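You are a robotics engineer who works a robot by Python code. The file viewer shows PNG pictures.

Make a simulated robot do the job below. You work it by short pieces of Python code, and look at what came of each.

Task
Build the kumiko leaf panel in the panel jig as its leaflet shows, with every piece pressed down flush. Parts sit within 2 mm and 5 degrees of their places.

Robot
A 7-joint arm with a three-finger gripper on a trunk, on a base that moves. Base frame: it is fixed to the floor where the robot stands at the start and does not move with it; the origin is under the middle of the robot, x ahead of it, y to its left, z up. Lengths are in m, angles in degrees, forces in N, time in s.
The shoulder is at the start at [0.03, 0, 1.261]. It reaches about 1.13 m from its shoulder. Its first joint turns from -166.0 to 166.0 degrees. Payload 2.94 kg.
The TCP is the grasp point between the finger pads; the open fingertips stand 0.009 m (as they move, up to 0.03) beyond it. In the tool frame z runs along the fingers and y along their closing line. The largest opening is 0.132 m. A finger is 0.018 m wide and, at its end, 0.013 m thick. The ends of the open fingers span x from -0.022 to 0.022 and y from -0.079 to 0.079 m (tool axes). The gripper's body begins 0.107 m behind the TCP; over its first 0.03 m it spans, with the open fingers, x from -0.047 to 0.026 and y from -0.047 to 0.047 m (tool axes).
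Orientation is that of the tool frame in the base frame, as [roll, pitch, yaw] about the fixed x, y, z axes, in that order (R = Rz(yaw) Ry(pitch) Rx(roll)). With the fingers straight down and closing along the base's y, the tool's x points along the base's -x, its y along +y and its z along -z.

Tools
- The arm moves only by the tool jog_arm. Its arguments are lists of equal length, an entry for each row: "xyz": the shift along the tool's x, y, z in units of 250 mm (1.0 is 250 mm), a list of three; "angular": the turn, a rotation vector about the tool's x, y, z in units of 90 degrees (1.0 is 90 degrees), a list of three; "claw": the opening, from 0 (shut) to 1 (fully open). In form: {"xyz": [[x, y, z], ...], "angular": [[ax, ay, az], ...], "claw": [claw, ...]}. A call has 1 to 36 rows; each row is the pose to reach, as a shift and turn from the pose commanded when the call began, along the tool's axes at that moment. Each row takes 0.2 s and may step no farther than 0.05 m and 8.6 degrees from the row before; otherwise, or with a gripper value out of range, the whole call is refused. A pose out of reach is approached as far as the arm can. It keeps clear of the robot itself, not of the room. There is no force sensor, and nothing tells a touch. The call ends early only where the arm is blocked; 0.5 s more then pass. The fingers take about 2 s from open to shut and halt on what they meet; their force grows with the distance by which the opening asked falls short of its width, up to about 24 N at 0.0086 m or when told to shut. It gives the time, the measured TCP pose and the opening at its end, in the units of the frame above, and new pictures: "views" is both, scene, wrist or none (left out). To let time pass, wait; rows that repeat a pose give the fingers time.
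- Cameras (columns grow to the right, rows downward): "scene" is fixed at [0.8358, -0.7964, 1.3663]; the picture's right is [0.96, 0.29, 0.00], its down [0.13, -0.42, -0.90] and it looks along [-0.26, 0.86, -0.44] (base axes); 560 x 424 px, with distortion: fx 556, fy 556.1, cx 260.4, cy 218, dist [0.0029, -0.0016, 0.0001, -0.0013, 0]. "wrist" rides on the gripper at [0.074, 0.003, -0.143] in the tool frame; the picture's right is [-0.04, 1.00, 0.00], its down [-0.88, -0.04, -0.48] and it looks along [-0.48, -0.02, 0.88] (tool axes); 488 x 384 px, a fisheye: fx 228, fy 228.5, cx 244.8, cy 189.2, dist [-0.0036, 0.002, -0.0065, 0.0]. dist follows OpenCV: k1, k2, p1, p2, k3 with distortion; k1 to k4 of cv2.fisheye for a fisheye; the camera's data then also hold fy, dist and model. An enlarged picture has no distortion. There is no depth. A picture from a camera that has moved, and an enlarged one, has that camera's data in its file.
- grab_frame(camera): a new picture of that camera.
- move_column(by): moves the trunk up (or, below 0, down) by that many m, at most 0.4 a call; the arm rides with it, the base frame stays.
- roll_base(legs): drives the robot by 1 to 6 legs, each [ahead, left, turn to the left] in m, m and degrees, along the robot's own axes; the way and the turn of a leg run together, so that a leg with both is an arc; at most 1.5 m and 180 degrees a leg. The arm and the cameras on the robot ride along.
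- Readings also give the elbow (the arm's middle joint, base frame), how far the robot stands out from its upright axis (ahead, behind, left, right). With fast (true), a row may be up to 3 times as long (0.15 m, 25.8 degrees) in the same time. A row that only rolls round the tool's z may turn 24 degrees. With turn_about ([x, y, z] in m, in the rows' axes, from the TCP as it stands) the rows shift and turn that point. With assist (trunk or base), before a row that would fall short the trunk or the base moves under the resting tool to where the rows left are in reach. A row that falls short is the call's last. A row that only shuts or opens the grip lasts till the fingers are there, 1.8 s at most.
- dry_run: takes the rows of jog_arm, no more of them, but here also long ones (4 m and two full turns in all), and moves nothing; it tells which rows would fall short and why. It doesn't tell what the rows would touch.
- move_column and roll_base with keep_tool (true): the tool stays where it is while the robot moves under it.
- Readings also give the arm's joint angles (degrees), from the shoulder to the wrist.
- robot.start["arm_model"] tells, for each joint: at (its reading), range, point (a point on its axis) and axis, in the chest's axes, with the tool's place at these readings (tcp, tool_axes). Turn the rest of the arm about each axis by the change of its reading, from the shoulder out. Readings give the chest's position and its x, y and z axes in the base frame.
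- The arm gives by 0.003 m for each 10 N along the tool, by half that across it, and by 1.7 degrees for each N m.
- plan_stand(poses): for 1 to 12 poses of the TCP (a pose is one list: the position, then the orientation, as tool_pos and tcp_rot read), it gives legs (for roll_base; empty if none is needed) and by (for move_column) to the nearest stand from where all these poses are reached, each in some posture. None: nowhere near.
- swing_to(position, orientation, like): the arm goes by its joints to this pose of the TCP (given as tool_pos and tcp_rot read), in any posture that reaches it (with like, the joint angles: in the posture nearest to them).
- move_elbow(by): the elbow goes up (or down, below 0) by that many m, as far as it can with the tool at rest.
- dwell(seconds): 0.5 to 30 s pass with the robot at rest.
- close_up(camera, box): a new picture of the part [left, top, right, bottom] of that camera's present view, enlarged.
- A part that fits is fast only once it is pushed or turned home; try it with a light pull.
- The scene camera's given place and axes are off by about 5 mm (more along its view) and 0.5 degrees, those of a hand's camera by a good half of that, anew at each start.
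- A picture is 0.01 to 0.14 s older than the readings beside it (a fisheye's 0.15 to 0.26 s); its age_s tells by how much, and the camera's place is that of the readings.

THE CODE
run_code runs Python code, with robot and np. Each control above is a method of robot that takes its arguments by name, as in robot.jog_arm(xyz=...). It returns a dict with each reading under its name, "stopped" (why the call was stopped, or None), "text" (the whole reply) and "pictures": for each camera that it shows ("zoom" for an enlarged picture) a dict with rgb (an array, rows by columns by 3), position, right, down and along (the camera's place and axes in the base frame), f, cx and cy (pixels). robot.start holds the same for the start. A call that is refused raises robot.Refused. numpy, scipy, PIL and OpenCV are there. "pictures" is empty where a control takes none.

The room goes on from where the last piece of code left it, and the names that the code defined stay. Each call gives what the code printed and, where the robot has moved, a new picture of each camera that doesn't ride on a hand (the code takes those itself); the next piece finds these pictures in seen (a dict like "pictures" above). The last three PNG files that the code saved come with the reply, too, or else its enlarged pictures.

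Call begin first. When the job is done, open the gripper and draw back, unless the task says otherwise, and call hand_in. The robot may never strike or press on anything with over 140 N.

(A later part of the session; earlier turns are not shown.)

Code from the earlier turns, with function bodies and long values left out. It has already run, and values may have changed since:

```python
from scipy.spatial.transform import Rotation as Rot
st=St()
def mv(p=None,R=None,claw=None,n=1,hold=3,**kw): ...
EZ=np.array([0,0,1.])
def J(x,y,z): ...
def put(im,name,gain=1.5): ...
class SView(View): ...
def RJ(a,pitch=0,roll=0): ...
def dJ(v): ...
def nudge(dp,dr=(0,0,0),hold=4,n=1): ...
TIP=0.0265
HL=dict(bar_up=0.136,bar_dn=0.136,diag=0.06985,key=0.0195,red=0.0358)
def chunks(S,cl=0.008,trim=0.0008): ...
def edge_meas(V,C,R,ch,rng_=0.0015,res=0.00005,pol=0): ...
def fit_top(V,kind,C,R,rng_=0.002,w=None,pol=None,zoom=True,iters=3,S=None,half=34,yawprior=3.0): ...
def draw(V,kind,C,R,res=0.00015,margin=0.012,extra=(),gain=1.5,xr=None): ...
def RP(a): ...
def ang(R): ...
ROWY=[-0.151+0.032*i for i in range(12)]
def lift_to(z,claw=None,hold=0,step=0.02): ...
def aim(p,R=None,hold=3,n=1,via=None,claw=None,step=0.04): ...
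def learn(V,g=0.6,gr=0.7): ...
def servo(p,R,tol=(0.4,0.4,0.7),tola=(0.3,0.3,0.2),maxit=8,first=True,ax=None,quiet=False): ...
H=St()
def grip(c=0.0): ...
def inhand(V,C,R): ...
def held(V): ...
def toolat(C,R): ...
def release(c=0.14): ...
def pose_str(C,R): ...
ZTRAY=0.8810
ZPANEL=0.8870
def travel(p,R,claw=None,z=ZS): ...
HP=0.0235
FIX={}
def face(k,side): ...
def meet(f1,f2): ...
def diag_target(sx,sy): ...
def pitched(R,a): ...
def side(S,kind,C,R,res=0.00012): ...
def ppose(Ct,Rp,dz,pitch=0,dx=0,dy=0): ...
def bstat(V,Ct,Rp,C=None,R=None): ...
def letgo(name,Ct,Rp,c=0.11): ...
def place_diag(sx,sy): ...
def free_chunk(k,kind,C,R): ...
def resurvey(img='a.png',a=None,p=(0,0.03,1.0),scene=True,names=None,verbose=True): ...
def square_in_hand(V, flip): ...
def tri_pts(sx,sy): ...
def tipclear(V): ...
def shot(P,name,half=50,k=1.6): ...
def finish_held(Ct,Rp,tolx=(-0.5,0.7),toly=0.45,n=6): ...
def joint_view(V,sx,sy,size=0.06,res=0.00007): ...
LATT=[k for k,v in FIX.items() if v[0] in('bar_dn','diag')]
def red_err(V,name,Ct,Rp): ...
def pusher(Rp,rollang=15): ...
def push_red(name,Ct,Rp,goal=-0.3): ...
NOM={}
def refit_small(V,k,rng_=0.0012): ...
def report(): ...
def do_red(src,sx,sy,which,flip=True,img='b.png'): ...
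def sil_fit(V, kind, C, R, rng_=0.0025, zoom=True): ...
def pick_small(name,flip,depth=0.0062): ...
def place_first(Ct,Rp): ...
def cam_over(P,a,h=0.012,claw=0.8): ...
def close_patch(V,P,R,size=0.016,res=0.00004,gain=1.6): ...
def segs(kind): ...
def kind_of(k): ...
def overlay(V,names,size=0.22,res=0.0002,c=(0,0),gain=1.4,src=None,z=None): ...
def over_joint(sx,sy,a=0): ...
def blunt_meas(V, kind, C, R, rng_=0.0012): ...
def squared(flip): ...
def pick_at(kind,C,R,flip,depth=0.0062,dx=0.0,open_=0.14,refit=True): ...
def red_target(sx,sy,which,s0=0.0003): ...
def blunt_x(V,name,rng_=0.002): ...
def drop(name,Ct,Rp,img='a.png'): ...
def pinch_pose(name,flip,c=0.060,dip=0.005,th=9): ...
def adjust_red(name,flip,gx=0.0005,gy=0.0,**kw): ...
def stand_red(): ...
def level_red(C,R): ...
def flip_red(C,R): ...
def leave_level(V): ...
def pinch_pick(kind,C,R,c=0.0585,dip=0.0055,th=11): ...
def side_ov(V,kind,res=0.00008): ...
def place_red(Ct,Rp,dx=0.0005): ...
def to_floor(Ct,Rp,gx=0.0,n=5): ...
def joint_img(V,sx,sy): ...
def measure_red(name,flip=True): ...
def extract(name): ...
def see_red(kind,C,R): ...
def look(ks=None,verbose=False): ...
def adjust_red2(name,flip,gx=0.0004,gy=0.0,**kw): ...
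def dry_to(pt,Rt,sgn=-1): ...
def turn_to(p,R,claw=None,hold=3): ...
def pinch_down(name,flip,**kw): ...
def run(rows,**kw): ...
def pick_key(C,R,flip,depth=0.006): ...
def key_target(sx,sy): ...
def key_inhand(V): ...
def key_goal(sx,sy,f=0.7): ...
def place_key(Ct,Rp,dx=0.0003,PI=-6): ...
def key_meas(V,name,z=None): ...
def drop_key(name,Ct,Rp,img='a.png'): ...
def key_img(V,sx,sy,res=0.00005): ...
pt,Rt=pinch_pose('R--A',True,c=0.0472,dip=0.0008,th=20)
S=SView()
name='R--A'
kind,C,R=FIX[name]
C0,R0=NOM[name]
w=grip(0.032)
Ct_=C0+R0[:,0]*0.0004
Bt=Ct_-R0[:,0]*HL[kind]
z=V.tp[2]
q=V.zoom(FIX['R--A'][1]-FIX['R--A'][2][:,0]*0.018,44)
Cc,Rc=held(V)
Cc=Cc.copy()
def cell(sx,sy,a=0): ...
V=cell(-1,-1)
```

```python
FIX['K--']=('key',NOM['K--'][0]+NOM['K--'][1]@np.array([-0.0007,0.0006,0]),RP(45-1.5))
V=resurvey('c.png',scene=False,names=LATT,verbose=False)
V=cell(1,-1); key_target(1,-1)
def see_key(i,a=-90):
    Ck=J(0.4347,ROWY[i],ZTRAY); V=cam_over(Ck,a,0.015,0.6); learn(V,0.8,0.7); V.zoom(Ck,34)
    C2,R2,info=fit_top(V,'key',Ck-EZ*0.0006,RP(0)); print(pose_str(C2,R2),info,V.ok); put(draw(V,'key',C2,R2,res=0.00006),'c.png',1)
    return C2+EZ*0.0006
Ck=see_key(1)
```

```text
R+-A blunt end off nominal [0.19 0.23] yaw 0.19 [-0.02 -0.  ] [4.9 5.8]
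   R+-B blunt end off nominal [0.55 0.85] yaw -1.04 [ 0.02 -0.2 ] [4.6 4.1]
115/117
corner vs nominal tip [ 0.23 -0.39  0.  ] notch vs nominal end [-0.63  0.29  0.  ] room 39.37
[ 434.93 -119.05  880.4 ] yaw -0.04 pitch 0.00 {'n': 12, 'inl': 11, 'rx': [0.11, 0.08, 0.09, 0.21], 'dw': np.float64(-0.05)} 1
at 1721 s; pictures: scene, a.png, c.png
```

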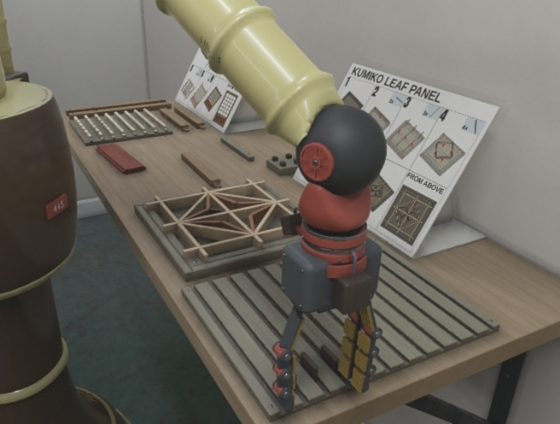

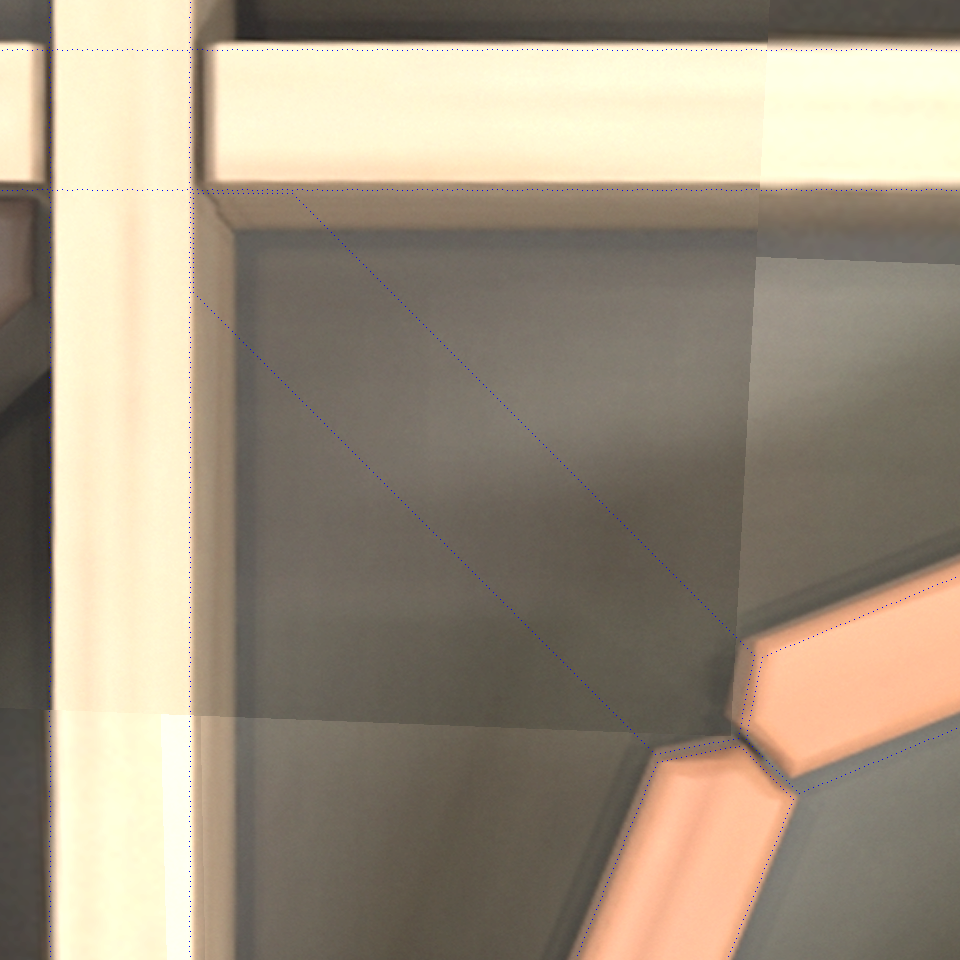

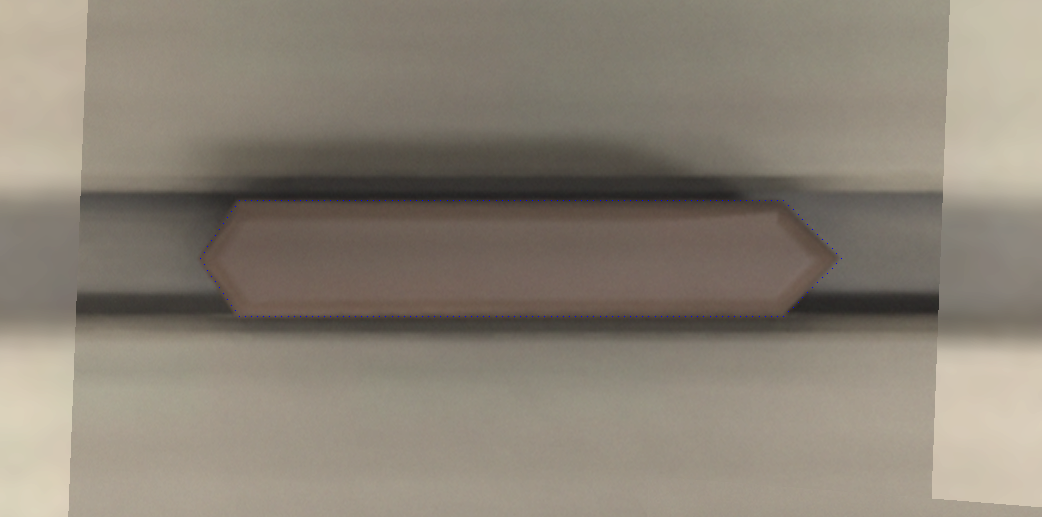

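```python
V=pick_key(Ck,RP(0),True)
Ct,Rp=key_goal(1,-1); print(pose_str(Ct,Rp))
p,Rt=toolat(*ppose(Ct,Rp,HP+0.007)); travel(p,Rt)
V=servo(p,Rt,tol=(1.5,1.5,1.5),tola=(0.4,0.4,0.35),maxit=3); key_inhand(V); put(side_ov(V,'key',0.00006),'b.png',1.5); print(st.last['joint angles'])
```

```text
pick error [-0.45 -0.53  0.42] 1
 in hand [-0.24 -0.07 21.15] w 0.0068 2
corner vs nominal tip [ 0.23 -0.39  0.  ] notch vs nominal end [-0.63  0.29  0.  ] room 39.37
[ 17.47 -17.41 887.  ] yaw 134.31 pitch 0.00
  servo 0 107/112 [-1.04  2.62 -0.62] [-0.09  0.06  0.02]
  servo 1 105/110 [-0.29 -1.26  0.77] [-0.16  0.07  0.03]
  key shift in hand -0.04 [ 0.05 -0.05] [12.6  8.9]
[-13.2, 19.2, 40.7, 99.1, 0.4, 20.9, -76.0]
at 1738 s; pictures: scene, c.png, b.png
```

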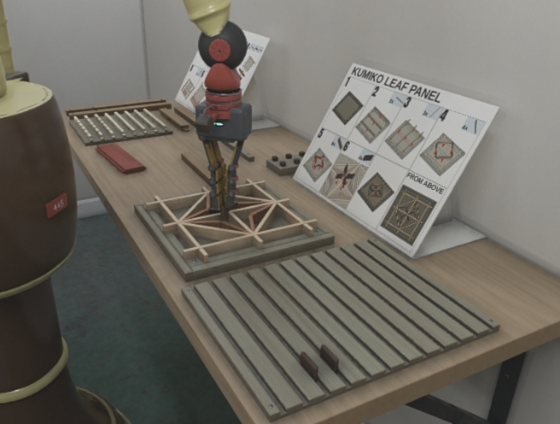

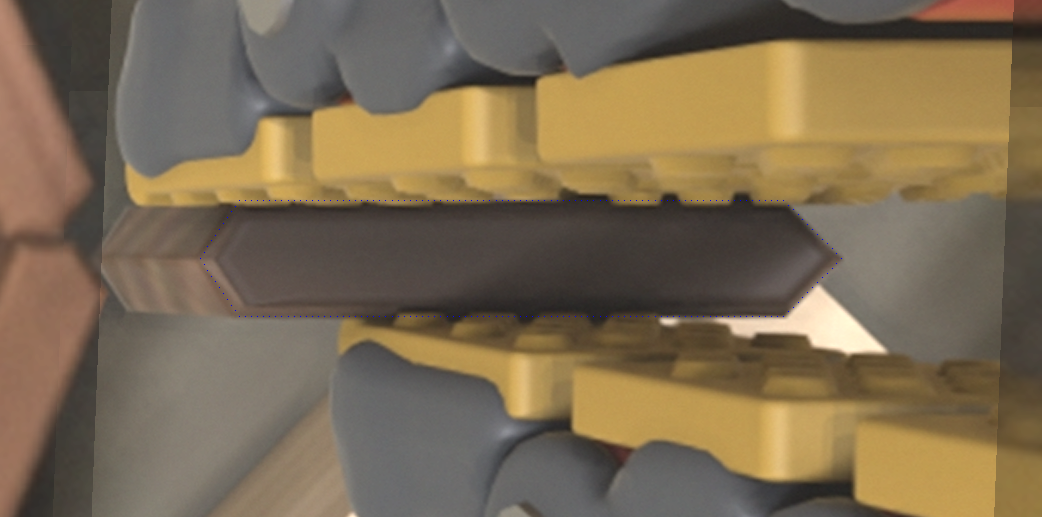

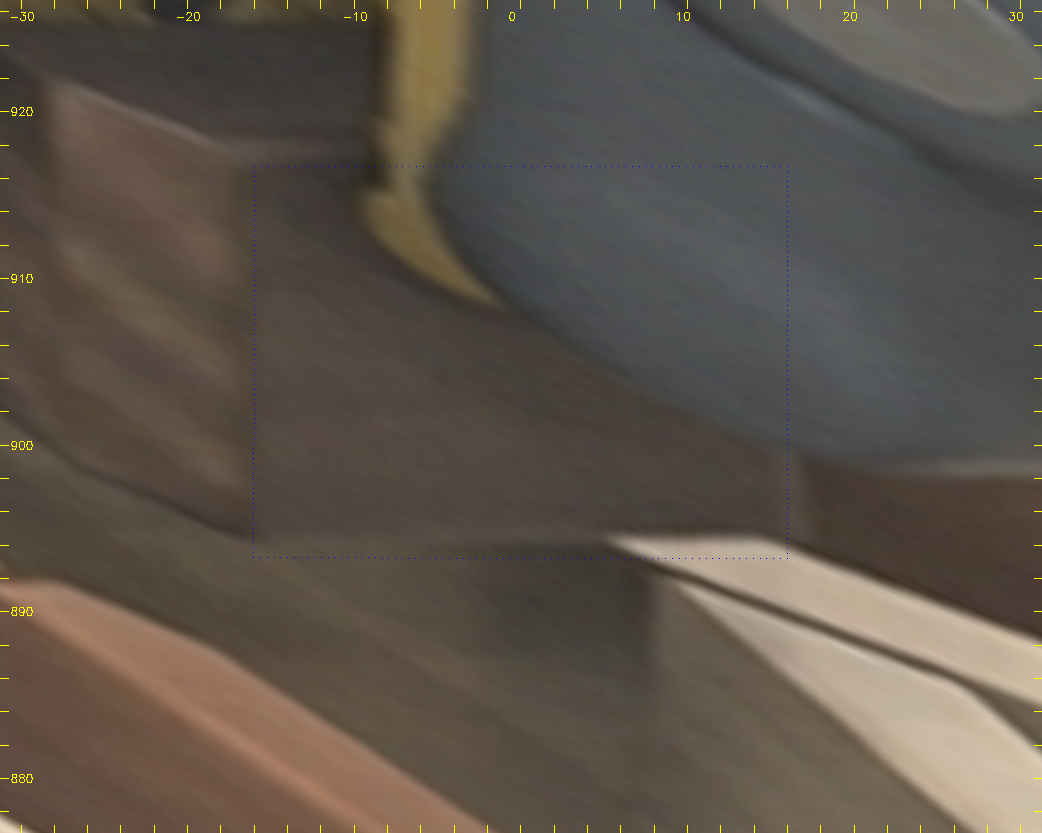

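```python
def key_foot(V):
    C,R=held(V); sg=-1 if (V.o-C)@R[:,0]<0 else 1
    ch=[c for c in chunks(segs('key'),cl=0.02,trim=0.001) if c[2][0]*sg>0.3]; d=np.zeros(2)
    for it in range(2):
        M=edge_meas(V,C-R[:,2]*(HP-0.0008)+R[:,:2]@d,R,ch,0.001 if it==0 else 0.0005,pol=0); d+=np.linalg.solve(np.array([c[2] for c in ch]),M[:,0])
    print('  foot offset',np.round(d*1000,2),np.round(M[:,1],1)); put(draw(V,'key',C-R[:,2]*(HP-0.0008)+R[:,:2]@d,R,res=0.00006),'c.png',1); return d
d=key_foot(V)
if abs(d[1])<0.0008: H.R=H.R@Rot.from_rotvec([d[1]/HP,0,0]).as_matrix()
d=key_foot(V)
V=place_key(Ct,Rp)
```

```text
foot offset [-0.48 -0.5 ] [2.  1.2]
  foot offset [-0.48 -0.03] [2.  1.3]
  feet -x [-1.   -0.46  1.79] +x [-1.22 -0.47 -2.32] load [-1.2  0.2 -0. ] 103/106
  feet -x [-0.09  0.2   1.75] +x [-0.31  0.19 -2.34] load [ 0.4 -0.5  0. ] 102/106
  feet -x [ 0.19 -0.28  1.45] +x [-0.03 -0.29 -2.64] load [0.5 0.  0.3] 103/105
  feet -x [ 0.36 -0.68 -3.64] +x [ 0.36 -0.66 -3.82] load [ 0.   0.6 -0.1] 86/103
at 1745 s; pictures: scene, c.png, a.png
```

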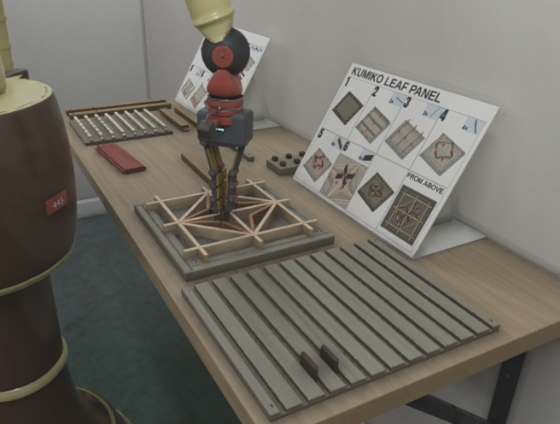

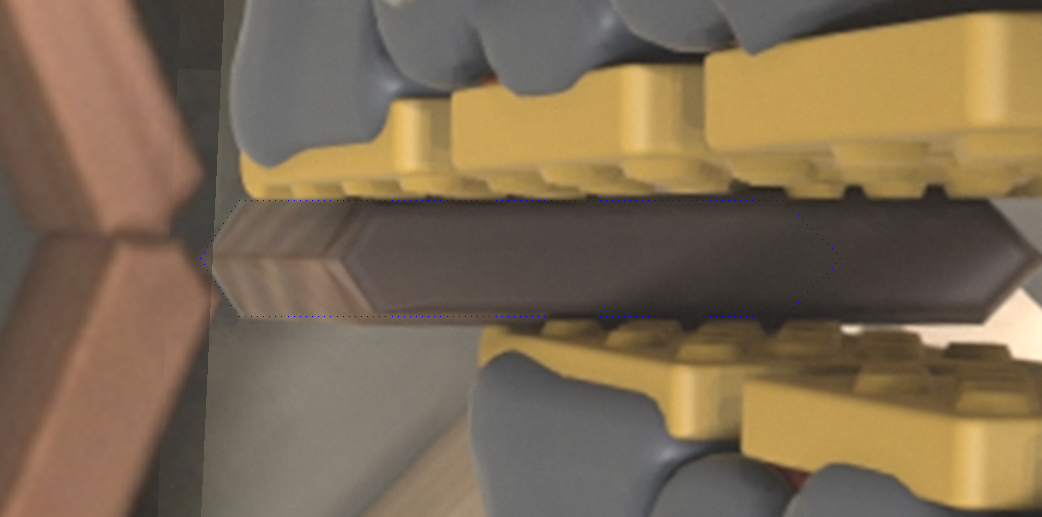

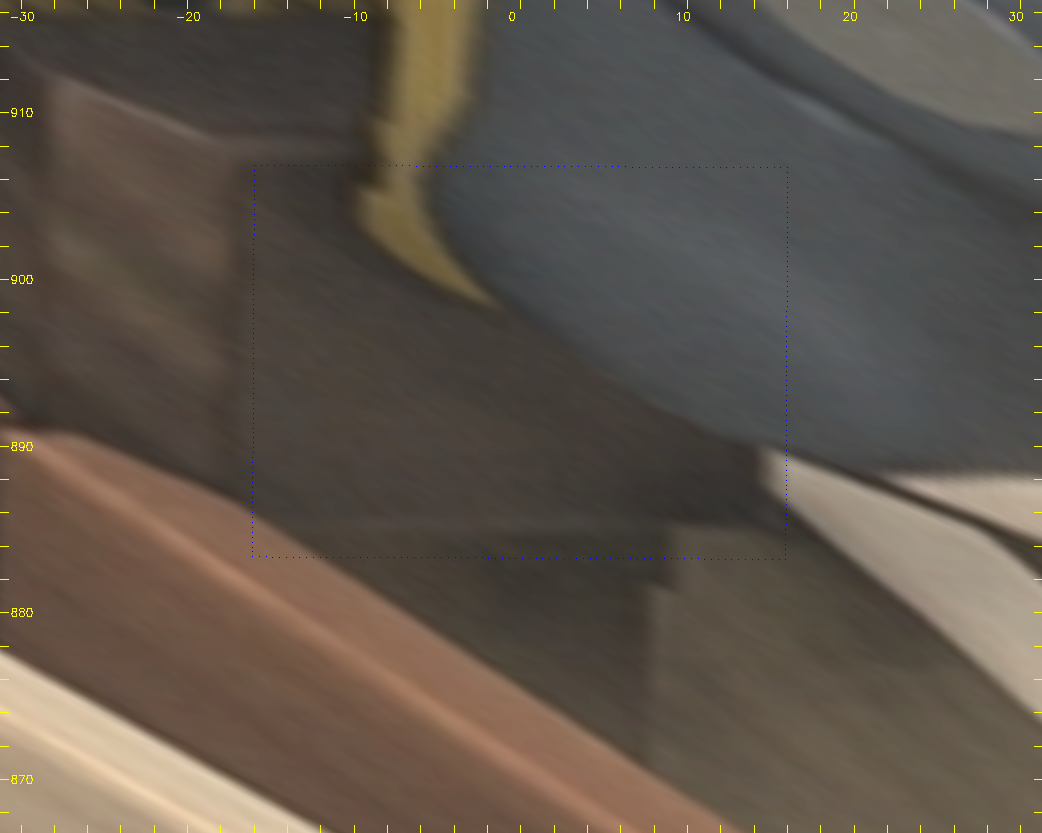

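```python
def lower_key(Ct,Rp):
    dzf=TIP-H.t[2]+0.0016; dx=dy=0
    V=look(); e=bstat(V,Ct,Rp)
    for i,dz in enumerate(list(np.linspace(HP-0.004,dzf,4)[1:])+[dzf]*4):
        p,Rt=toolat(*ppose(Ct,Rp,dz,0,0,0)); aim(p,n=2); V=look(); e=bstat(V,Ct,Rp); c=tipclear(V); learn(V,0.35,0)
        if e[0][2]+HP*1000-dz*1000>2.5: print('held up'); break
        if i>=2 and abs(e[0][0])<0.6 and abs(e[0][1])<0.45 and c<0.003: break
    print('   tips above',round(c*1000,2)); return V
def let_key(name,Ct,Rp):
    release(0.085); H.kind=None; nudge(EZ*0.012,n=2,hold=0); nudge(EZ*0.012,hold=0); FIX[name]=('key',Ct,Rp)
V=lower_key(Ct,Rp)
let_key('K+-',Ct,Rp); V=cell(1,-1)
S=SView(); q=S.zoom(Ct,36); put(q['rgb'],'b.png',1.6)
```

```text
feet -x [ 0.36 -0.68 -3.64] +x [ 0.36 -0.66 -3.82] load [ 0.   0.4 -0. ] 86/103
  feet -x [ 0.66  0.1  -7.59] +x [ 0.66  0.13 -7.81] load [-0.9 -0.2 -0.5] 87/103
  feet -x [  0.47  -0.04 -12.11] +x [  0.47  -0.01 -12.35] load [-0.7 -0.1 -0.1] 85/101
  feet -x [ -0.54   0.5  -17.13] +x [ -0.54   0.53 -17.35] load [ 0.3 -0.6  0.7] 82/98
  feet -x [  0.01   0.03 -15.85] +x [  0.01   0.07 -16.09] load [-0.3 -0.2 -0.6] 83/98
   tips above 2.18
   R+-A blunt end off nominal [-0.77  1.25] yaw -0.67 [0.   0.14] [6.3 1.8]
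   R+-B blunt end off nominal [ 1.37 -0.54] yaw 0.48 [0.02 0.38] [6.6 5.4]
91/117
at 1757 s; pictures: scene, a.png, b.png
```

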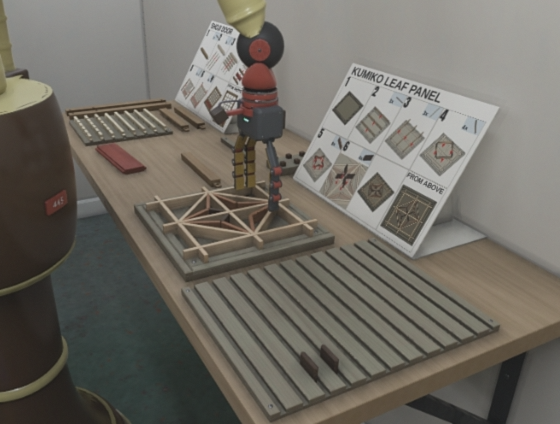

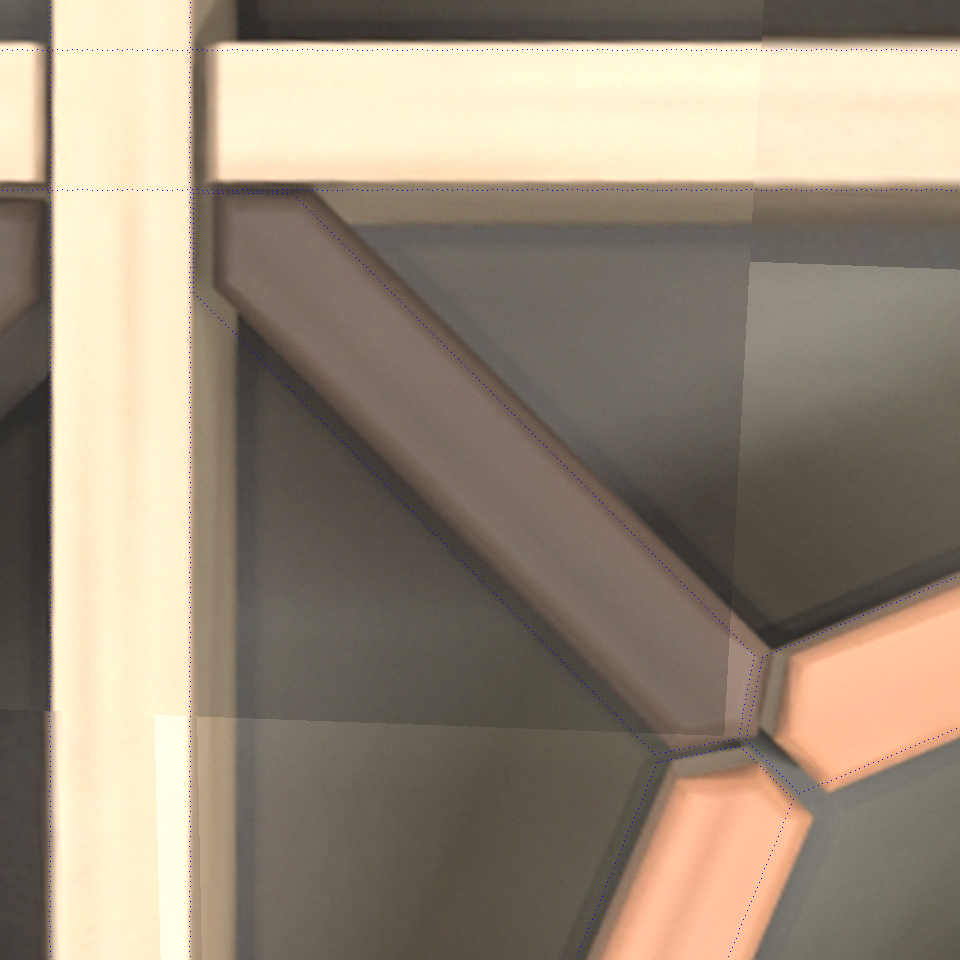

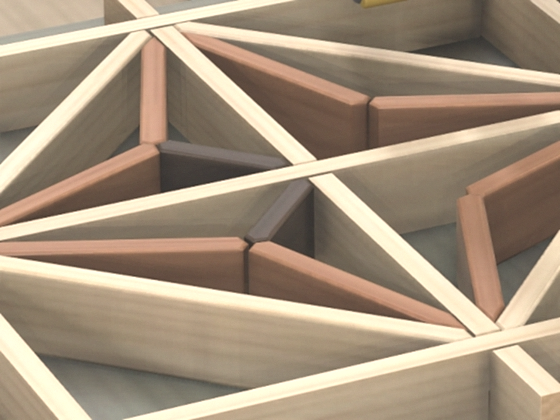

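```python
FIX['K+-']=('key',NOM['K+-'][0]+NOM['K+-'][1]@np.array([-0.0004,-0.0007,0]),RP(134.5))
FIX['R+-A']=('red',NOM['R+-A'][0]+NOM['R+-A'][1]@np.array([0.001,0.0007,0]),RP(ang(NOM['R+-A'][1])-0.7))
V=resurvey('c.png',scene=False,names=LATT,verbose=False)
V=cell(-1,1); key_target(-1,1)
Ck=see_key(2)
V=pick_key(Ck,RP(0),True)
Ct,Rp=key_goal(-1,1); print(pose_str(Ct,Rp))
p,Rt=toolat(*ppose(Ct,Rp,HP+0.007)); travel(p,Rt)
V=servo(p,Rt,tol=(1.5,1.5,1.5),tola=(0.4,0.4,0.35),maxit=3); key_inhand(V); put(side_ov(V,'key',0.00006),'b.png',1.5); print(st.last['joint angles'])
```

```text
R-+A blunt end off nominal [0.44 0.35] yaw -0.11 [-0.05 -0.  ] [7.4 9.1]
   R-+B blunt end off nominal [ 0.54 -0.28] yaw -0.04 [ 0.   -0.27] [6.5 5.6]
90/97
corner vs nominal tip [-0.04  0.1   0.  ] notch vs nominal end [-1.19 -0.04  0.  ] room 39.66
[435.54 -87.47 880.4 ] yaw -0.05 pitch 0.00 {'n': 11, 'inl': 9, 'rx': [-0.17, -0.01, 0.07], 'dw': np.float64(0.54)} 2
 pick error [0.79 0.11 0.36] 2
 in hand [ 1.34 -0.07 21.01] w 0.0066 2
corner vs nominal tip [-0.04  0.1   0.  ] notch vs nominal end [-1.19 -0.04  0.  ] room 39.66
[-17.71  17.75 887.  ] yaw -44.86 pitch 0.00
  servo 0 99/108 [-0.05 -1.67  0.89] [-0.1  -0.18 -0.48]
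  servo 1 100/109 [-1.78  0.19  0.7 ] [-0.03 -0.22  0.02]
  servo 2 100/109 [-0.61  0.24  0.86] [-0.03 -0.22  0.01]
  key shift in hand -0.55 [0.04 0.03] [ 8.6 11.1]
[-19.0, 20.6, 41.0, 96.5, -0.8, 21.7, 110.1]
at 1789 s; pictures: scene, a.png, c.png, b.png
```

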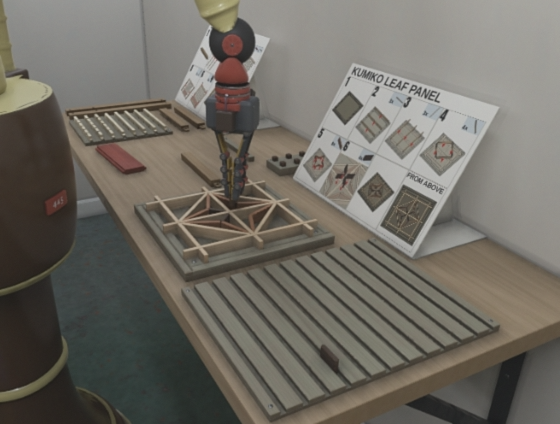

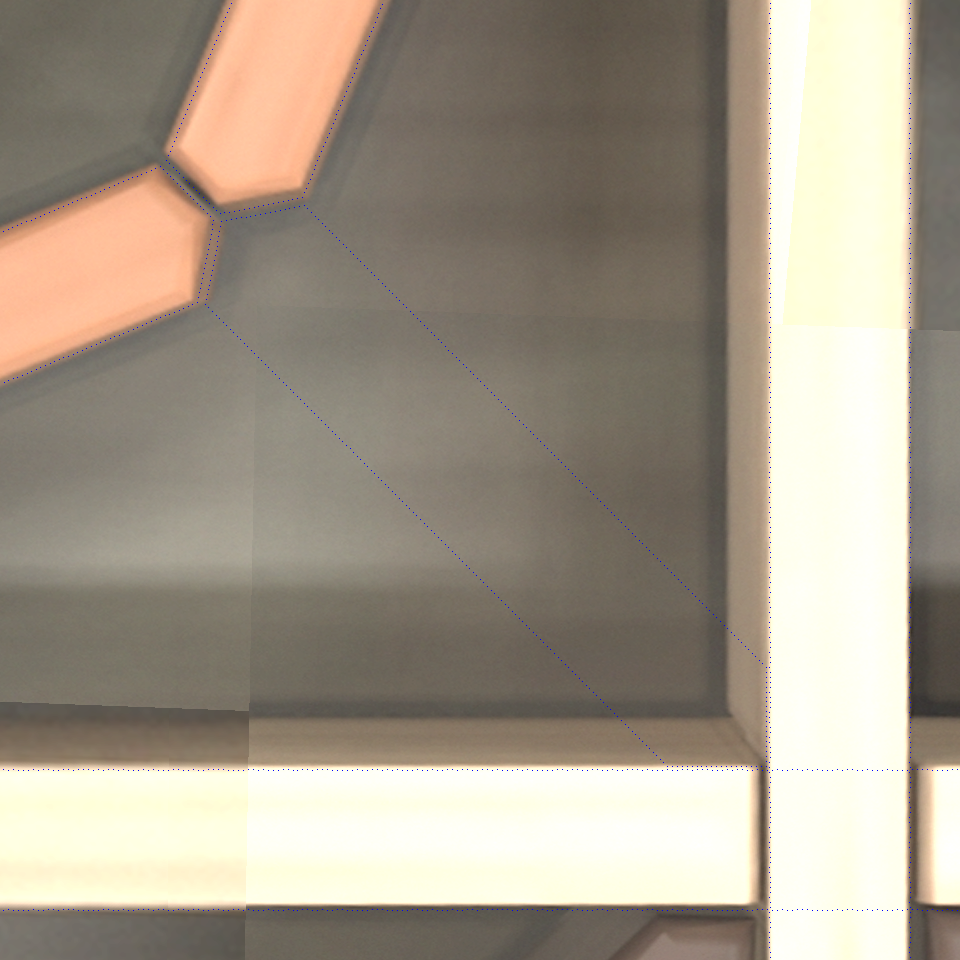

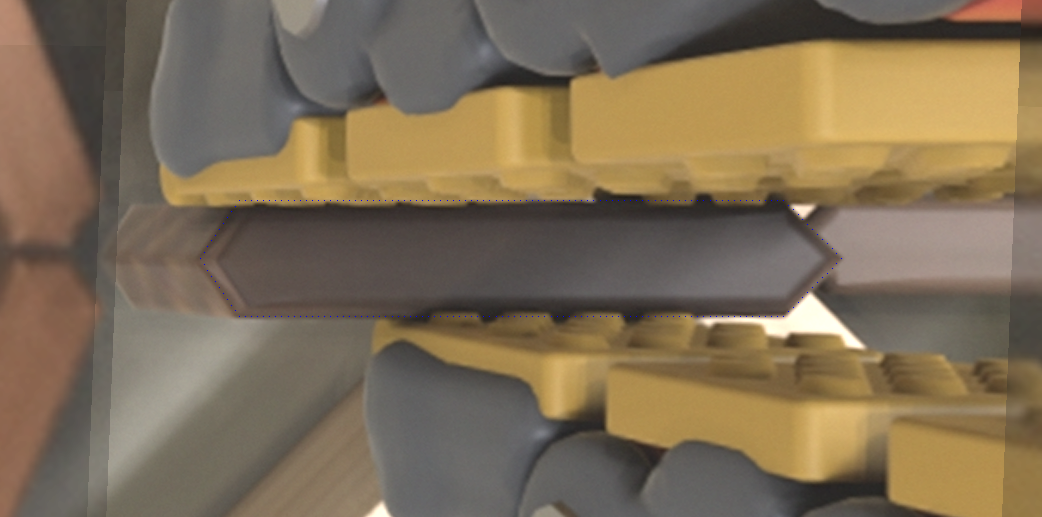

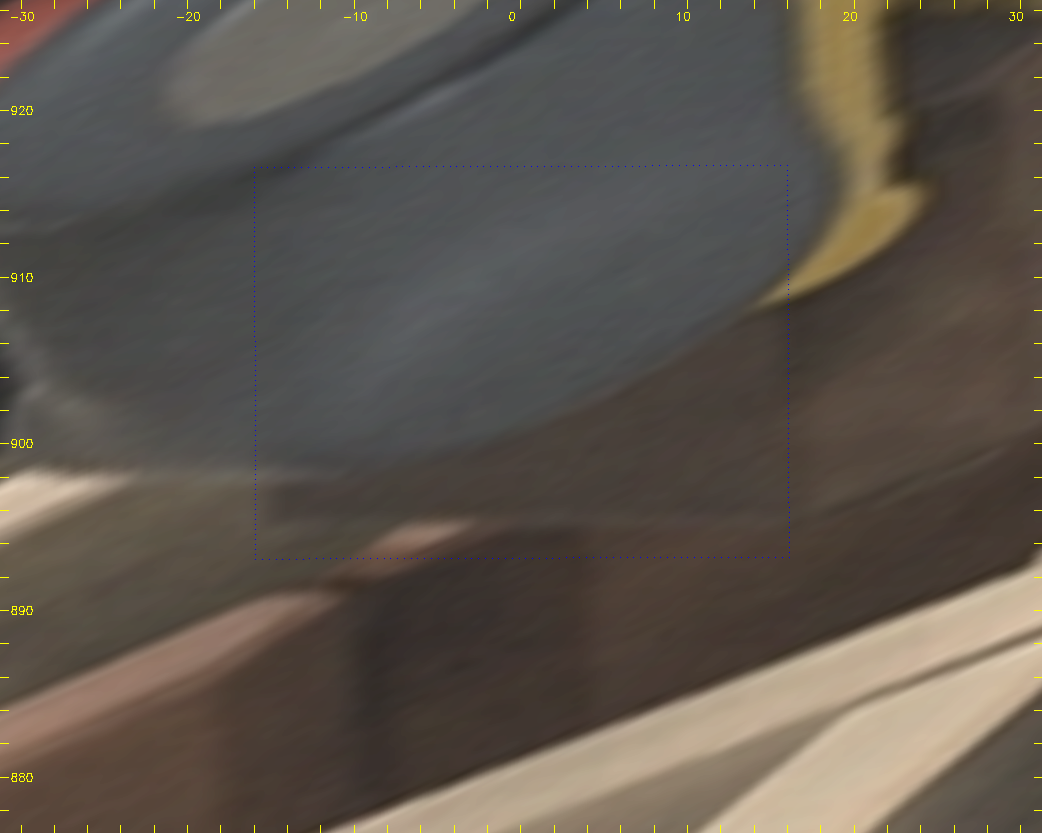

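```python
H.R=H.R@Rot.from_rotvec([-0.0004/HP,0,0]).as_matrix()
SN=[]
_bstat=bstat
def bstat(V,Ct,Rp,C=None,R=None):
    e=_bstat(V,Ct,Rp,C,R)
    if WATCH is not None:
        sx,sy=WATCH; n='+-'[sx<0]+'+-'[sy<0]; V.zoom(J(sx*0.031,sy*0.031,ZPANEL),24)
        SN.append(overlay(V,['R'+n+'A','R'+n+'B'],size=0.021,res=0.00006,c=(sx*0.034,sy*0.034),src=NOM,z=ZPANEL-0.0006,gain=1.8))
    return e
def montage(name='b.png',k=4):
    L=SN[-12:]; L=L+[L[0]*0]*(-len(L)%k); put(np.vstack([np.hstack(L[i:i+k]) for i in range(0,len(L),k)]),name,1)
WATCH=(-1,1)
Ct=Ct+Rp[:,0]*0.0003
bstat(V,Ct,Rp)
V=place_key(Ct,Rp,dx=0.0002); montage()
```

```text
feet -x [-0.07 -0.13  6.07] +x [-0.07 -0.14  6.22] load [-0.3 -0.1  0.5] 100/109
  feet -x [-1.27 -0.06  1.84] +x [-1.48 -0.3  -2.16] load [-0.8  0.  -0.1] 93/104
  feet -x [ 0.91 -0.26  1.42] +x [ 0.7  -0.5  -2.58] load [-0.6  0.1  0.3] 82/106
  feet -x [ 0.54  0.2  -5.09] +x [ 0.54  0.2  -5.23] load [-0.5 -0.1  1.4] 90/104
at 1794 s; pictures: scene, a.png, b.png
```

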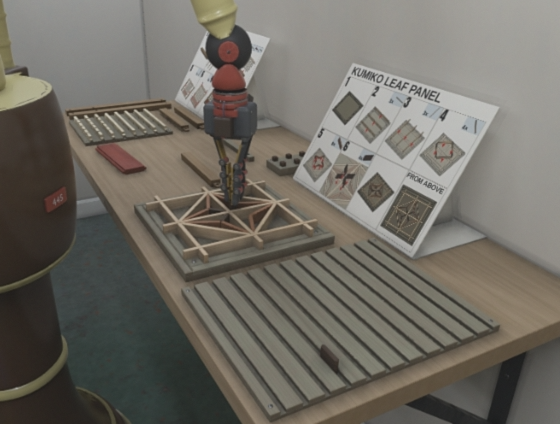

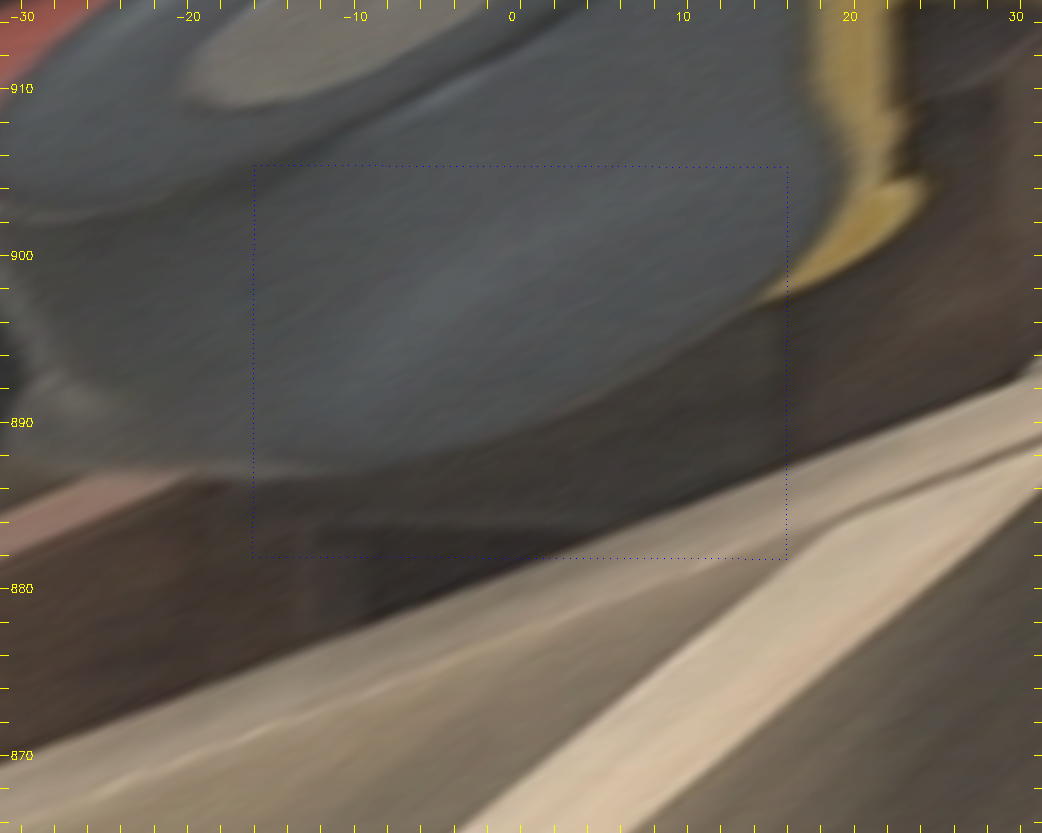

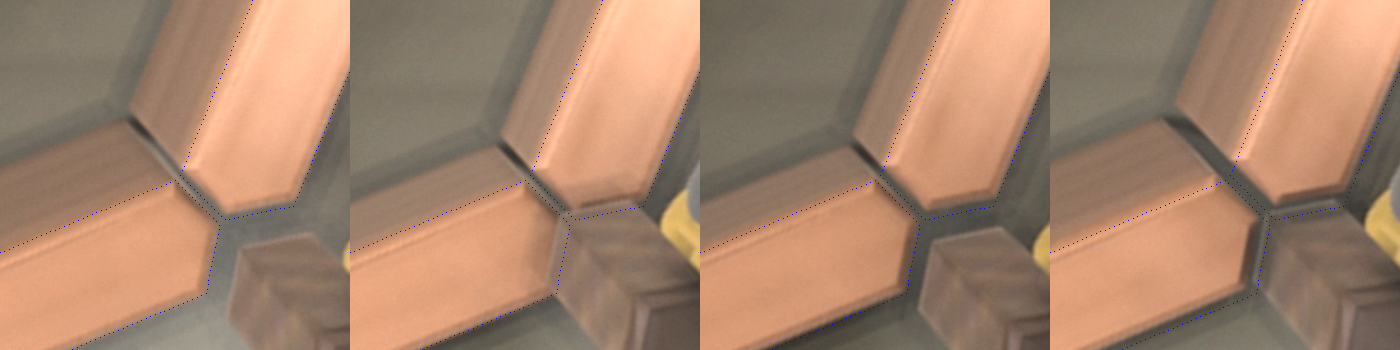

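```python
nudge(-EZ*0.009,n=6,hold=3); V=look(); bstat(V,Ct,Rp); print(tipclear(V))
montage()
let_key('K-+',Ct,Rp); WATCH=None; V=cell(-1,1)
S=SView(); q=S.zoom(Ct,36); put(q['rgb'],'c.png',1.6)
```

```text
feet -x [  0.49  -0.25 -14.51] +x [  0.49  -0.24 -14.58] load [-0.2  0.3  1.2] 83/100
0.003468064572677121
   R-+A blunt end off nominal [1.05 1.35] yaw -1.04 [0.01 0.16] [7.5 4.7]
   R-+B blunt end off nominal [ 0.75 -1.2 ] yaw 0.44 [0.11 0.  ] [6.7 7.7]
83/98
at 1805 s; pictures: scene, b.png, a.png, c.png
```

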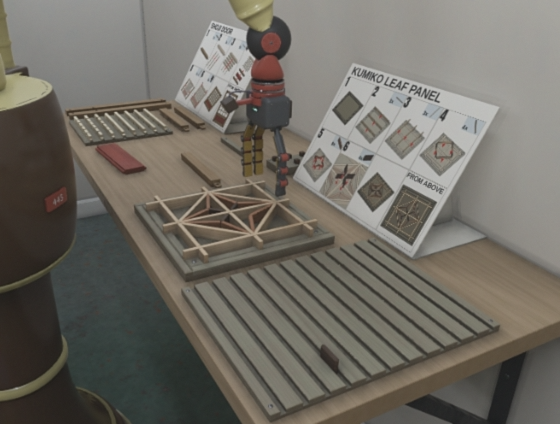

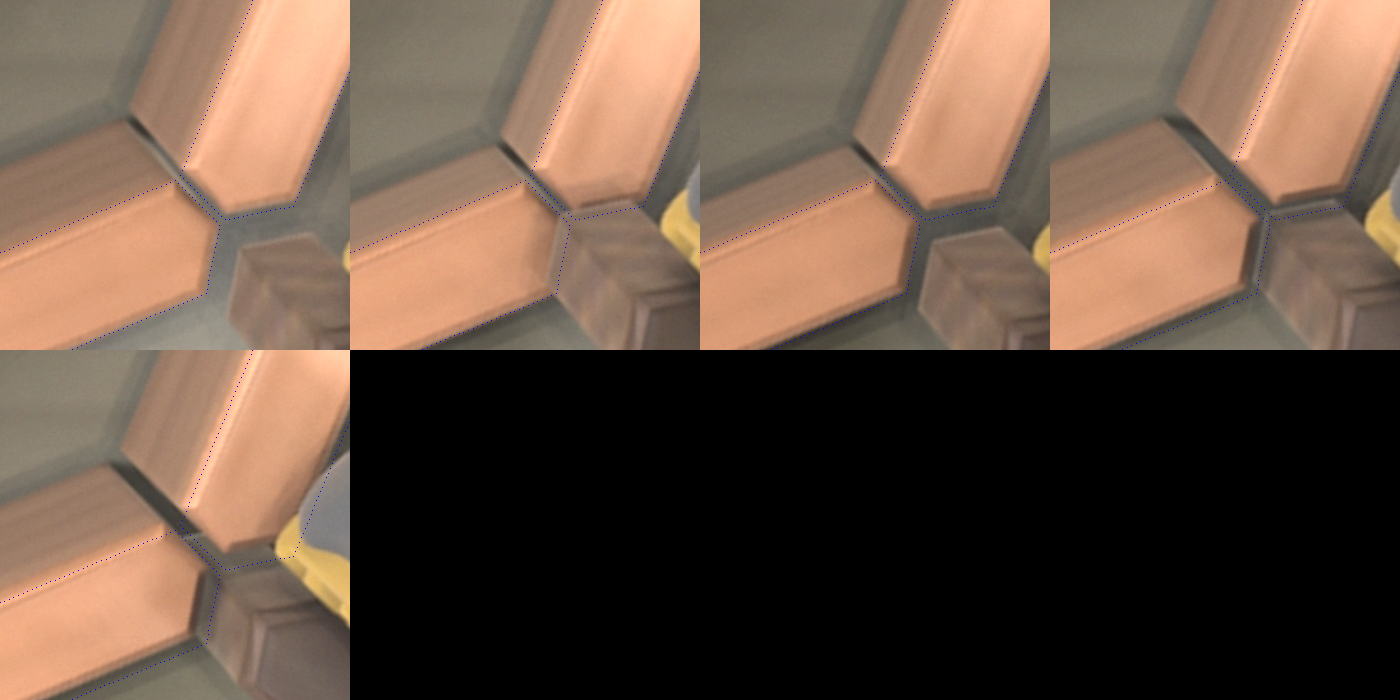

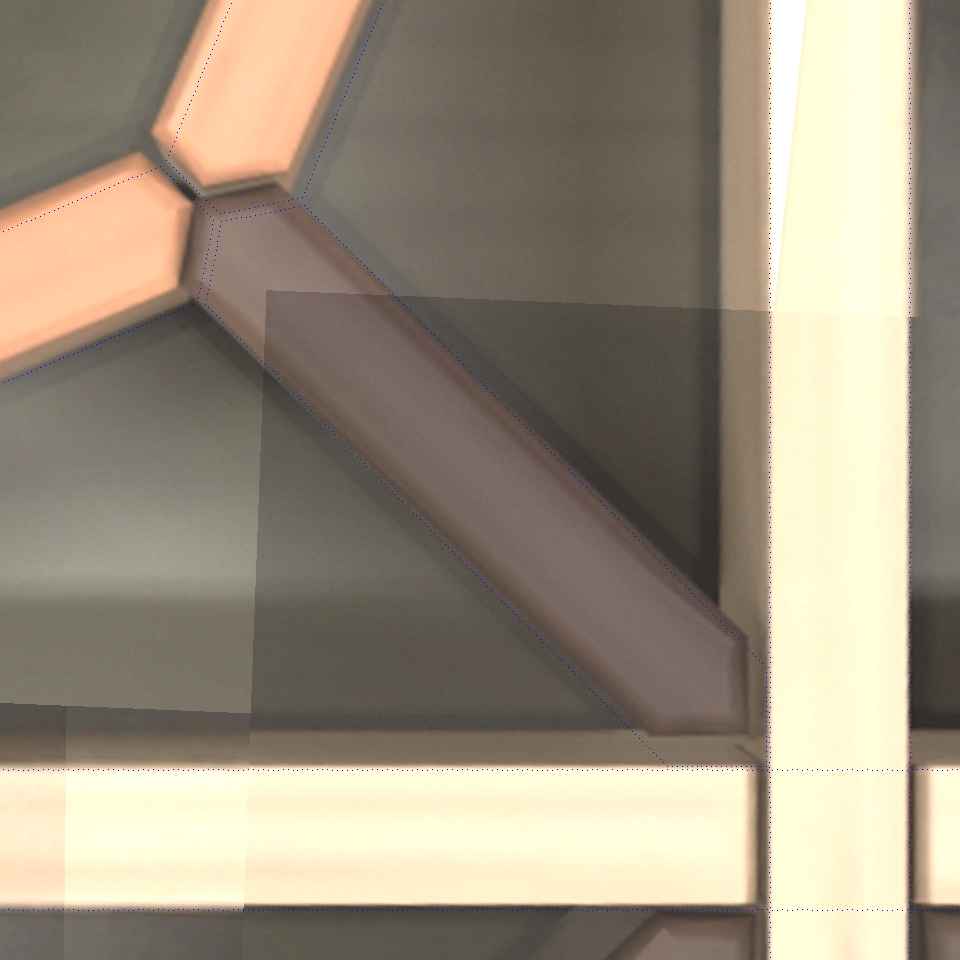

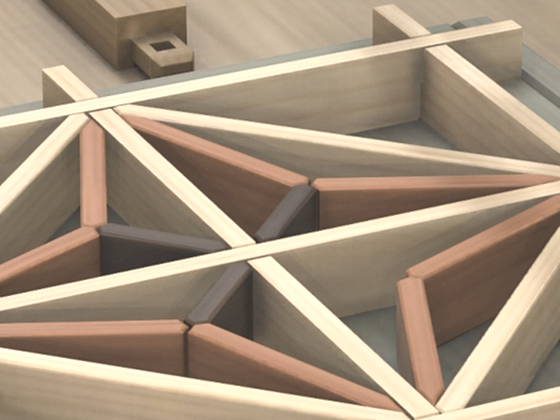

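```python
V=resurvey('c.png',scene=False,names=LATT,verbose=False)
for k in LATT:
    kind,C,R=FIX[k]; print(k,np.round(dJ(C-NOM[k][0])[:2]*1000,2),round((ang(R)-ang(NOM[k][1])+90)%180-90,2))
for sx in(-1,1):
    for sy in(-1,1): V.zoom(J(sx*0.02,sy*0.02,ZPANEL),24)
put(overlay(V,list(NOM),size=0.09,res=0.00009,src=NOM,z=ZPANEL-0.0006,gain=1.6),'a.png',1); print(V.ok)
```

```text
('y', -0.106) [-0.03  0.1 ] -0.04
('y', 0) [0.2  0.02] 0.0
('y', 0.106) [0.31 0.21] -0.03
('x', -0.106) [-0.18  0.1 ] -0.07
('x', 0) [0.06 0.09] -0.15
('x', 0.106) [0.33 0.05] -0.06
D-+ [-0.02  0.22] -0.19
D+- [ 0.26 -0.2 ] -0.25
D++ [0.18 0.26] 0.07
D-- [-0.14 -0.17] 0.19
3
at 1809 s; pictures: scene, c.png, a.png
```

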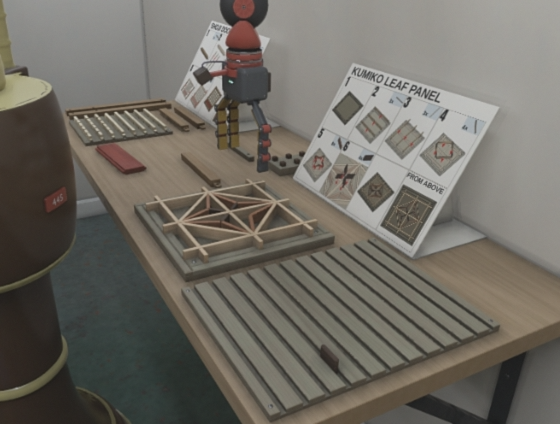

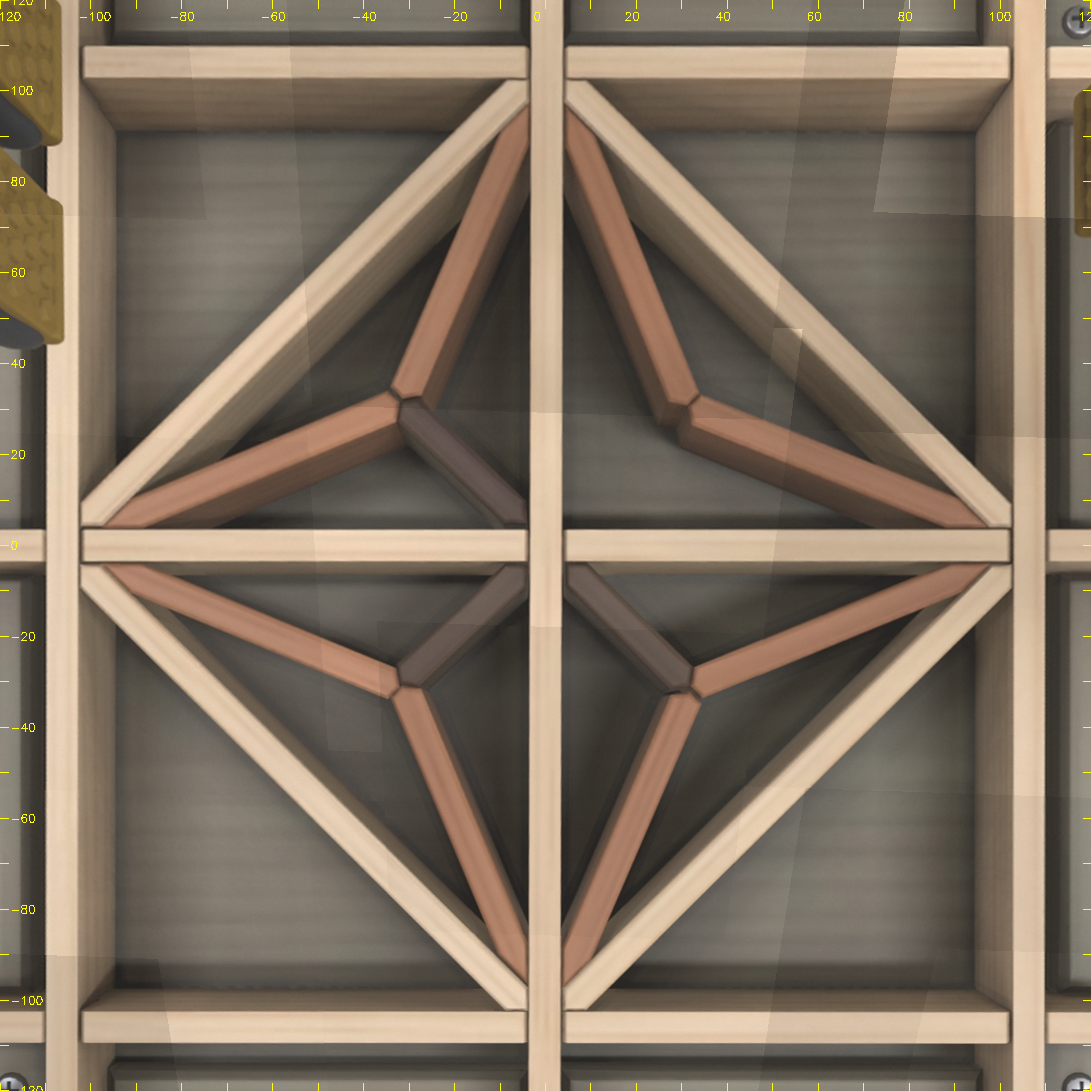

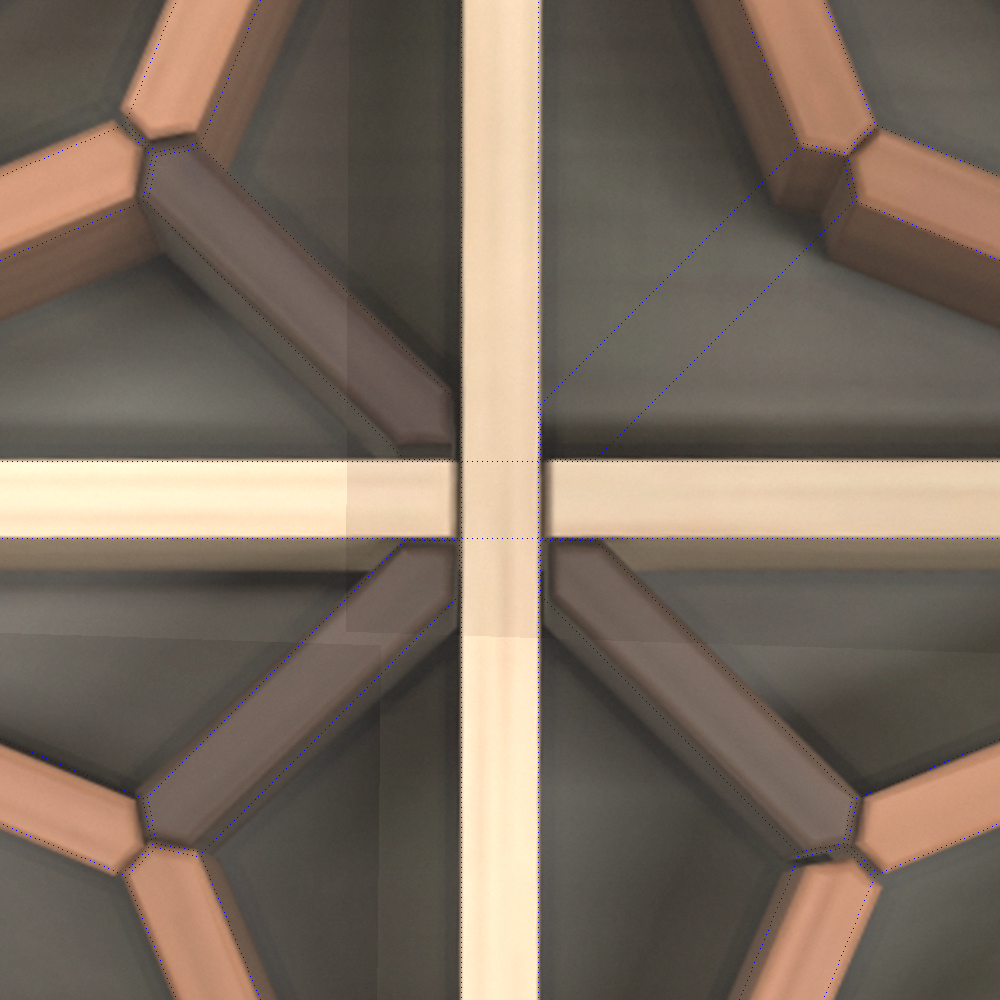

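```python
FIX['K-+']=('key',NOM['K-+'][0]+NOM['K-+'][1]@np.array([-0.0016,0.0003,0]),RP(-45+0.5))
V=cell(1,1); key_target(1,1)
Ck=see_key(3,90); print(st.last['joint angles'])
V=pick_key(Ck,RP(0),False)
Ct,Rp=key_goal(1,1); print(pose_str(Ct,Rp))
p,Rt=toolat(*ppose(Ct,Rp,HP+0.007)); travel(p,Rt)
V=servo(p,Rt,tol=(1.5,1.5,1.5),tola=(0.4,0.4,0.35),maxit=3); key_inhand(V); put(side_ov(V,'key',0.00006),'b.png',1.5); print(st.last['joint angles'])
```

```text
R++A blunt end off nominal [-0.3  -0.04] yaw -0.48 [0.07 0.  ] [5.8 6.3]
   R++B blunt end off nominal [ 0.58 -0.16] yaw 0.64 [-0.13 -0.01] [4.1 5.8]
92/96
corner vs nominal tip [0.19 0.04 0.  ] notch vs nominal end [-0.58  0.56  0.  ] room 39.28
[435.26 -55.36 880.4 ] yaw -0.04 pitch 0.00 {'n': 12, 'inl': 9, 'rx': [-0.01, 0.63, -0.08, -0.49], 'dw': np.float64(0.5)} 3
[13.0, 46.9, 27.0, 64.5, 0.4, 41.4, -147.7]
 pick error [ 0.63 -0.57 -0.31] 2
 in hand [-0.72 -0.07 20.31] w 0.007 2
corner vs nominal tip [0.19 0.04 0.  ] notch vs nominal end [-0.58  0.56  0.  ] room 39.28
[ 17.61  17.25 887.  ] yaw -135.54 pitch -0.00
  servo 0 120/123 [-1.48 -2.81 -2.04] [-0.23  0.21 -0.01]
  servo 1 122/125 [ 0.78 -0.15 -0.1 ] [-0.22  0.25 -0.02]
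  key shift in hand -0.53 [-0.04  0.06] [6.6 7.6]
[-15.2, 22.4, 40.9, 93.8, 0.9, 23.0, 15.4]
at 1836 s; pictures: scene, a.png, c.png, b.png
```

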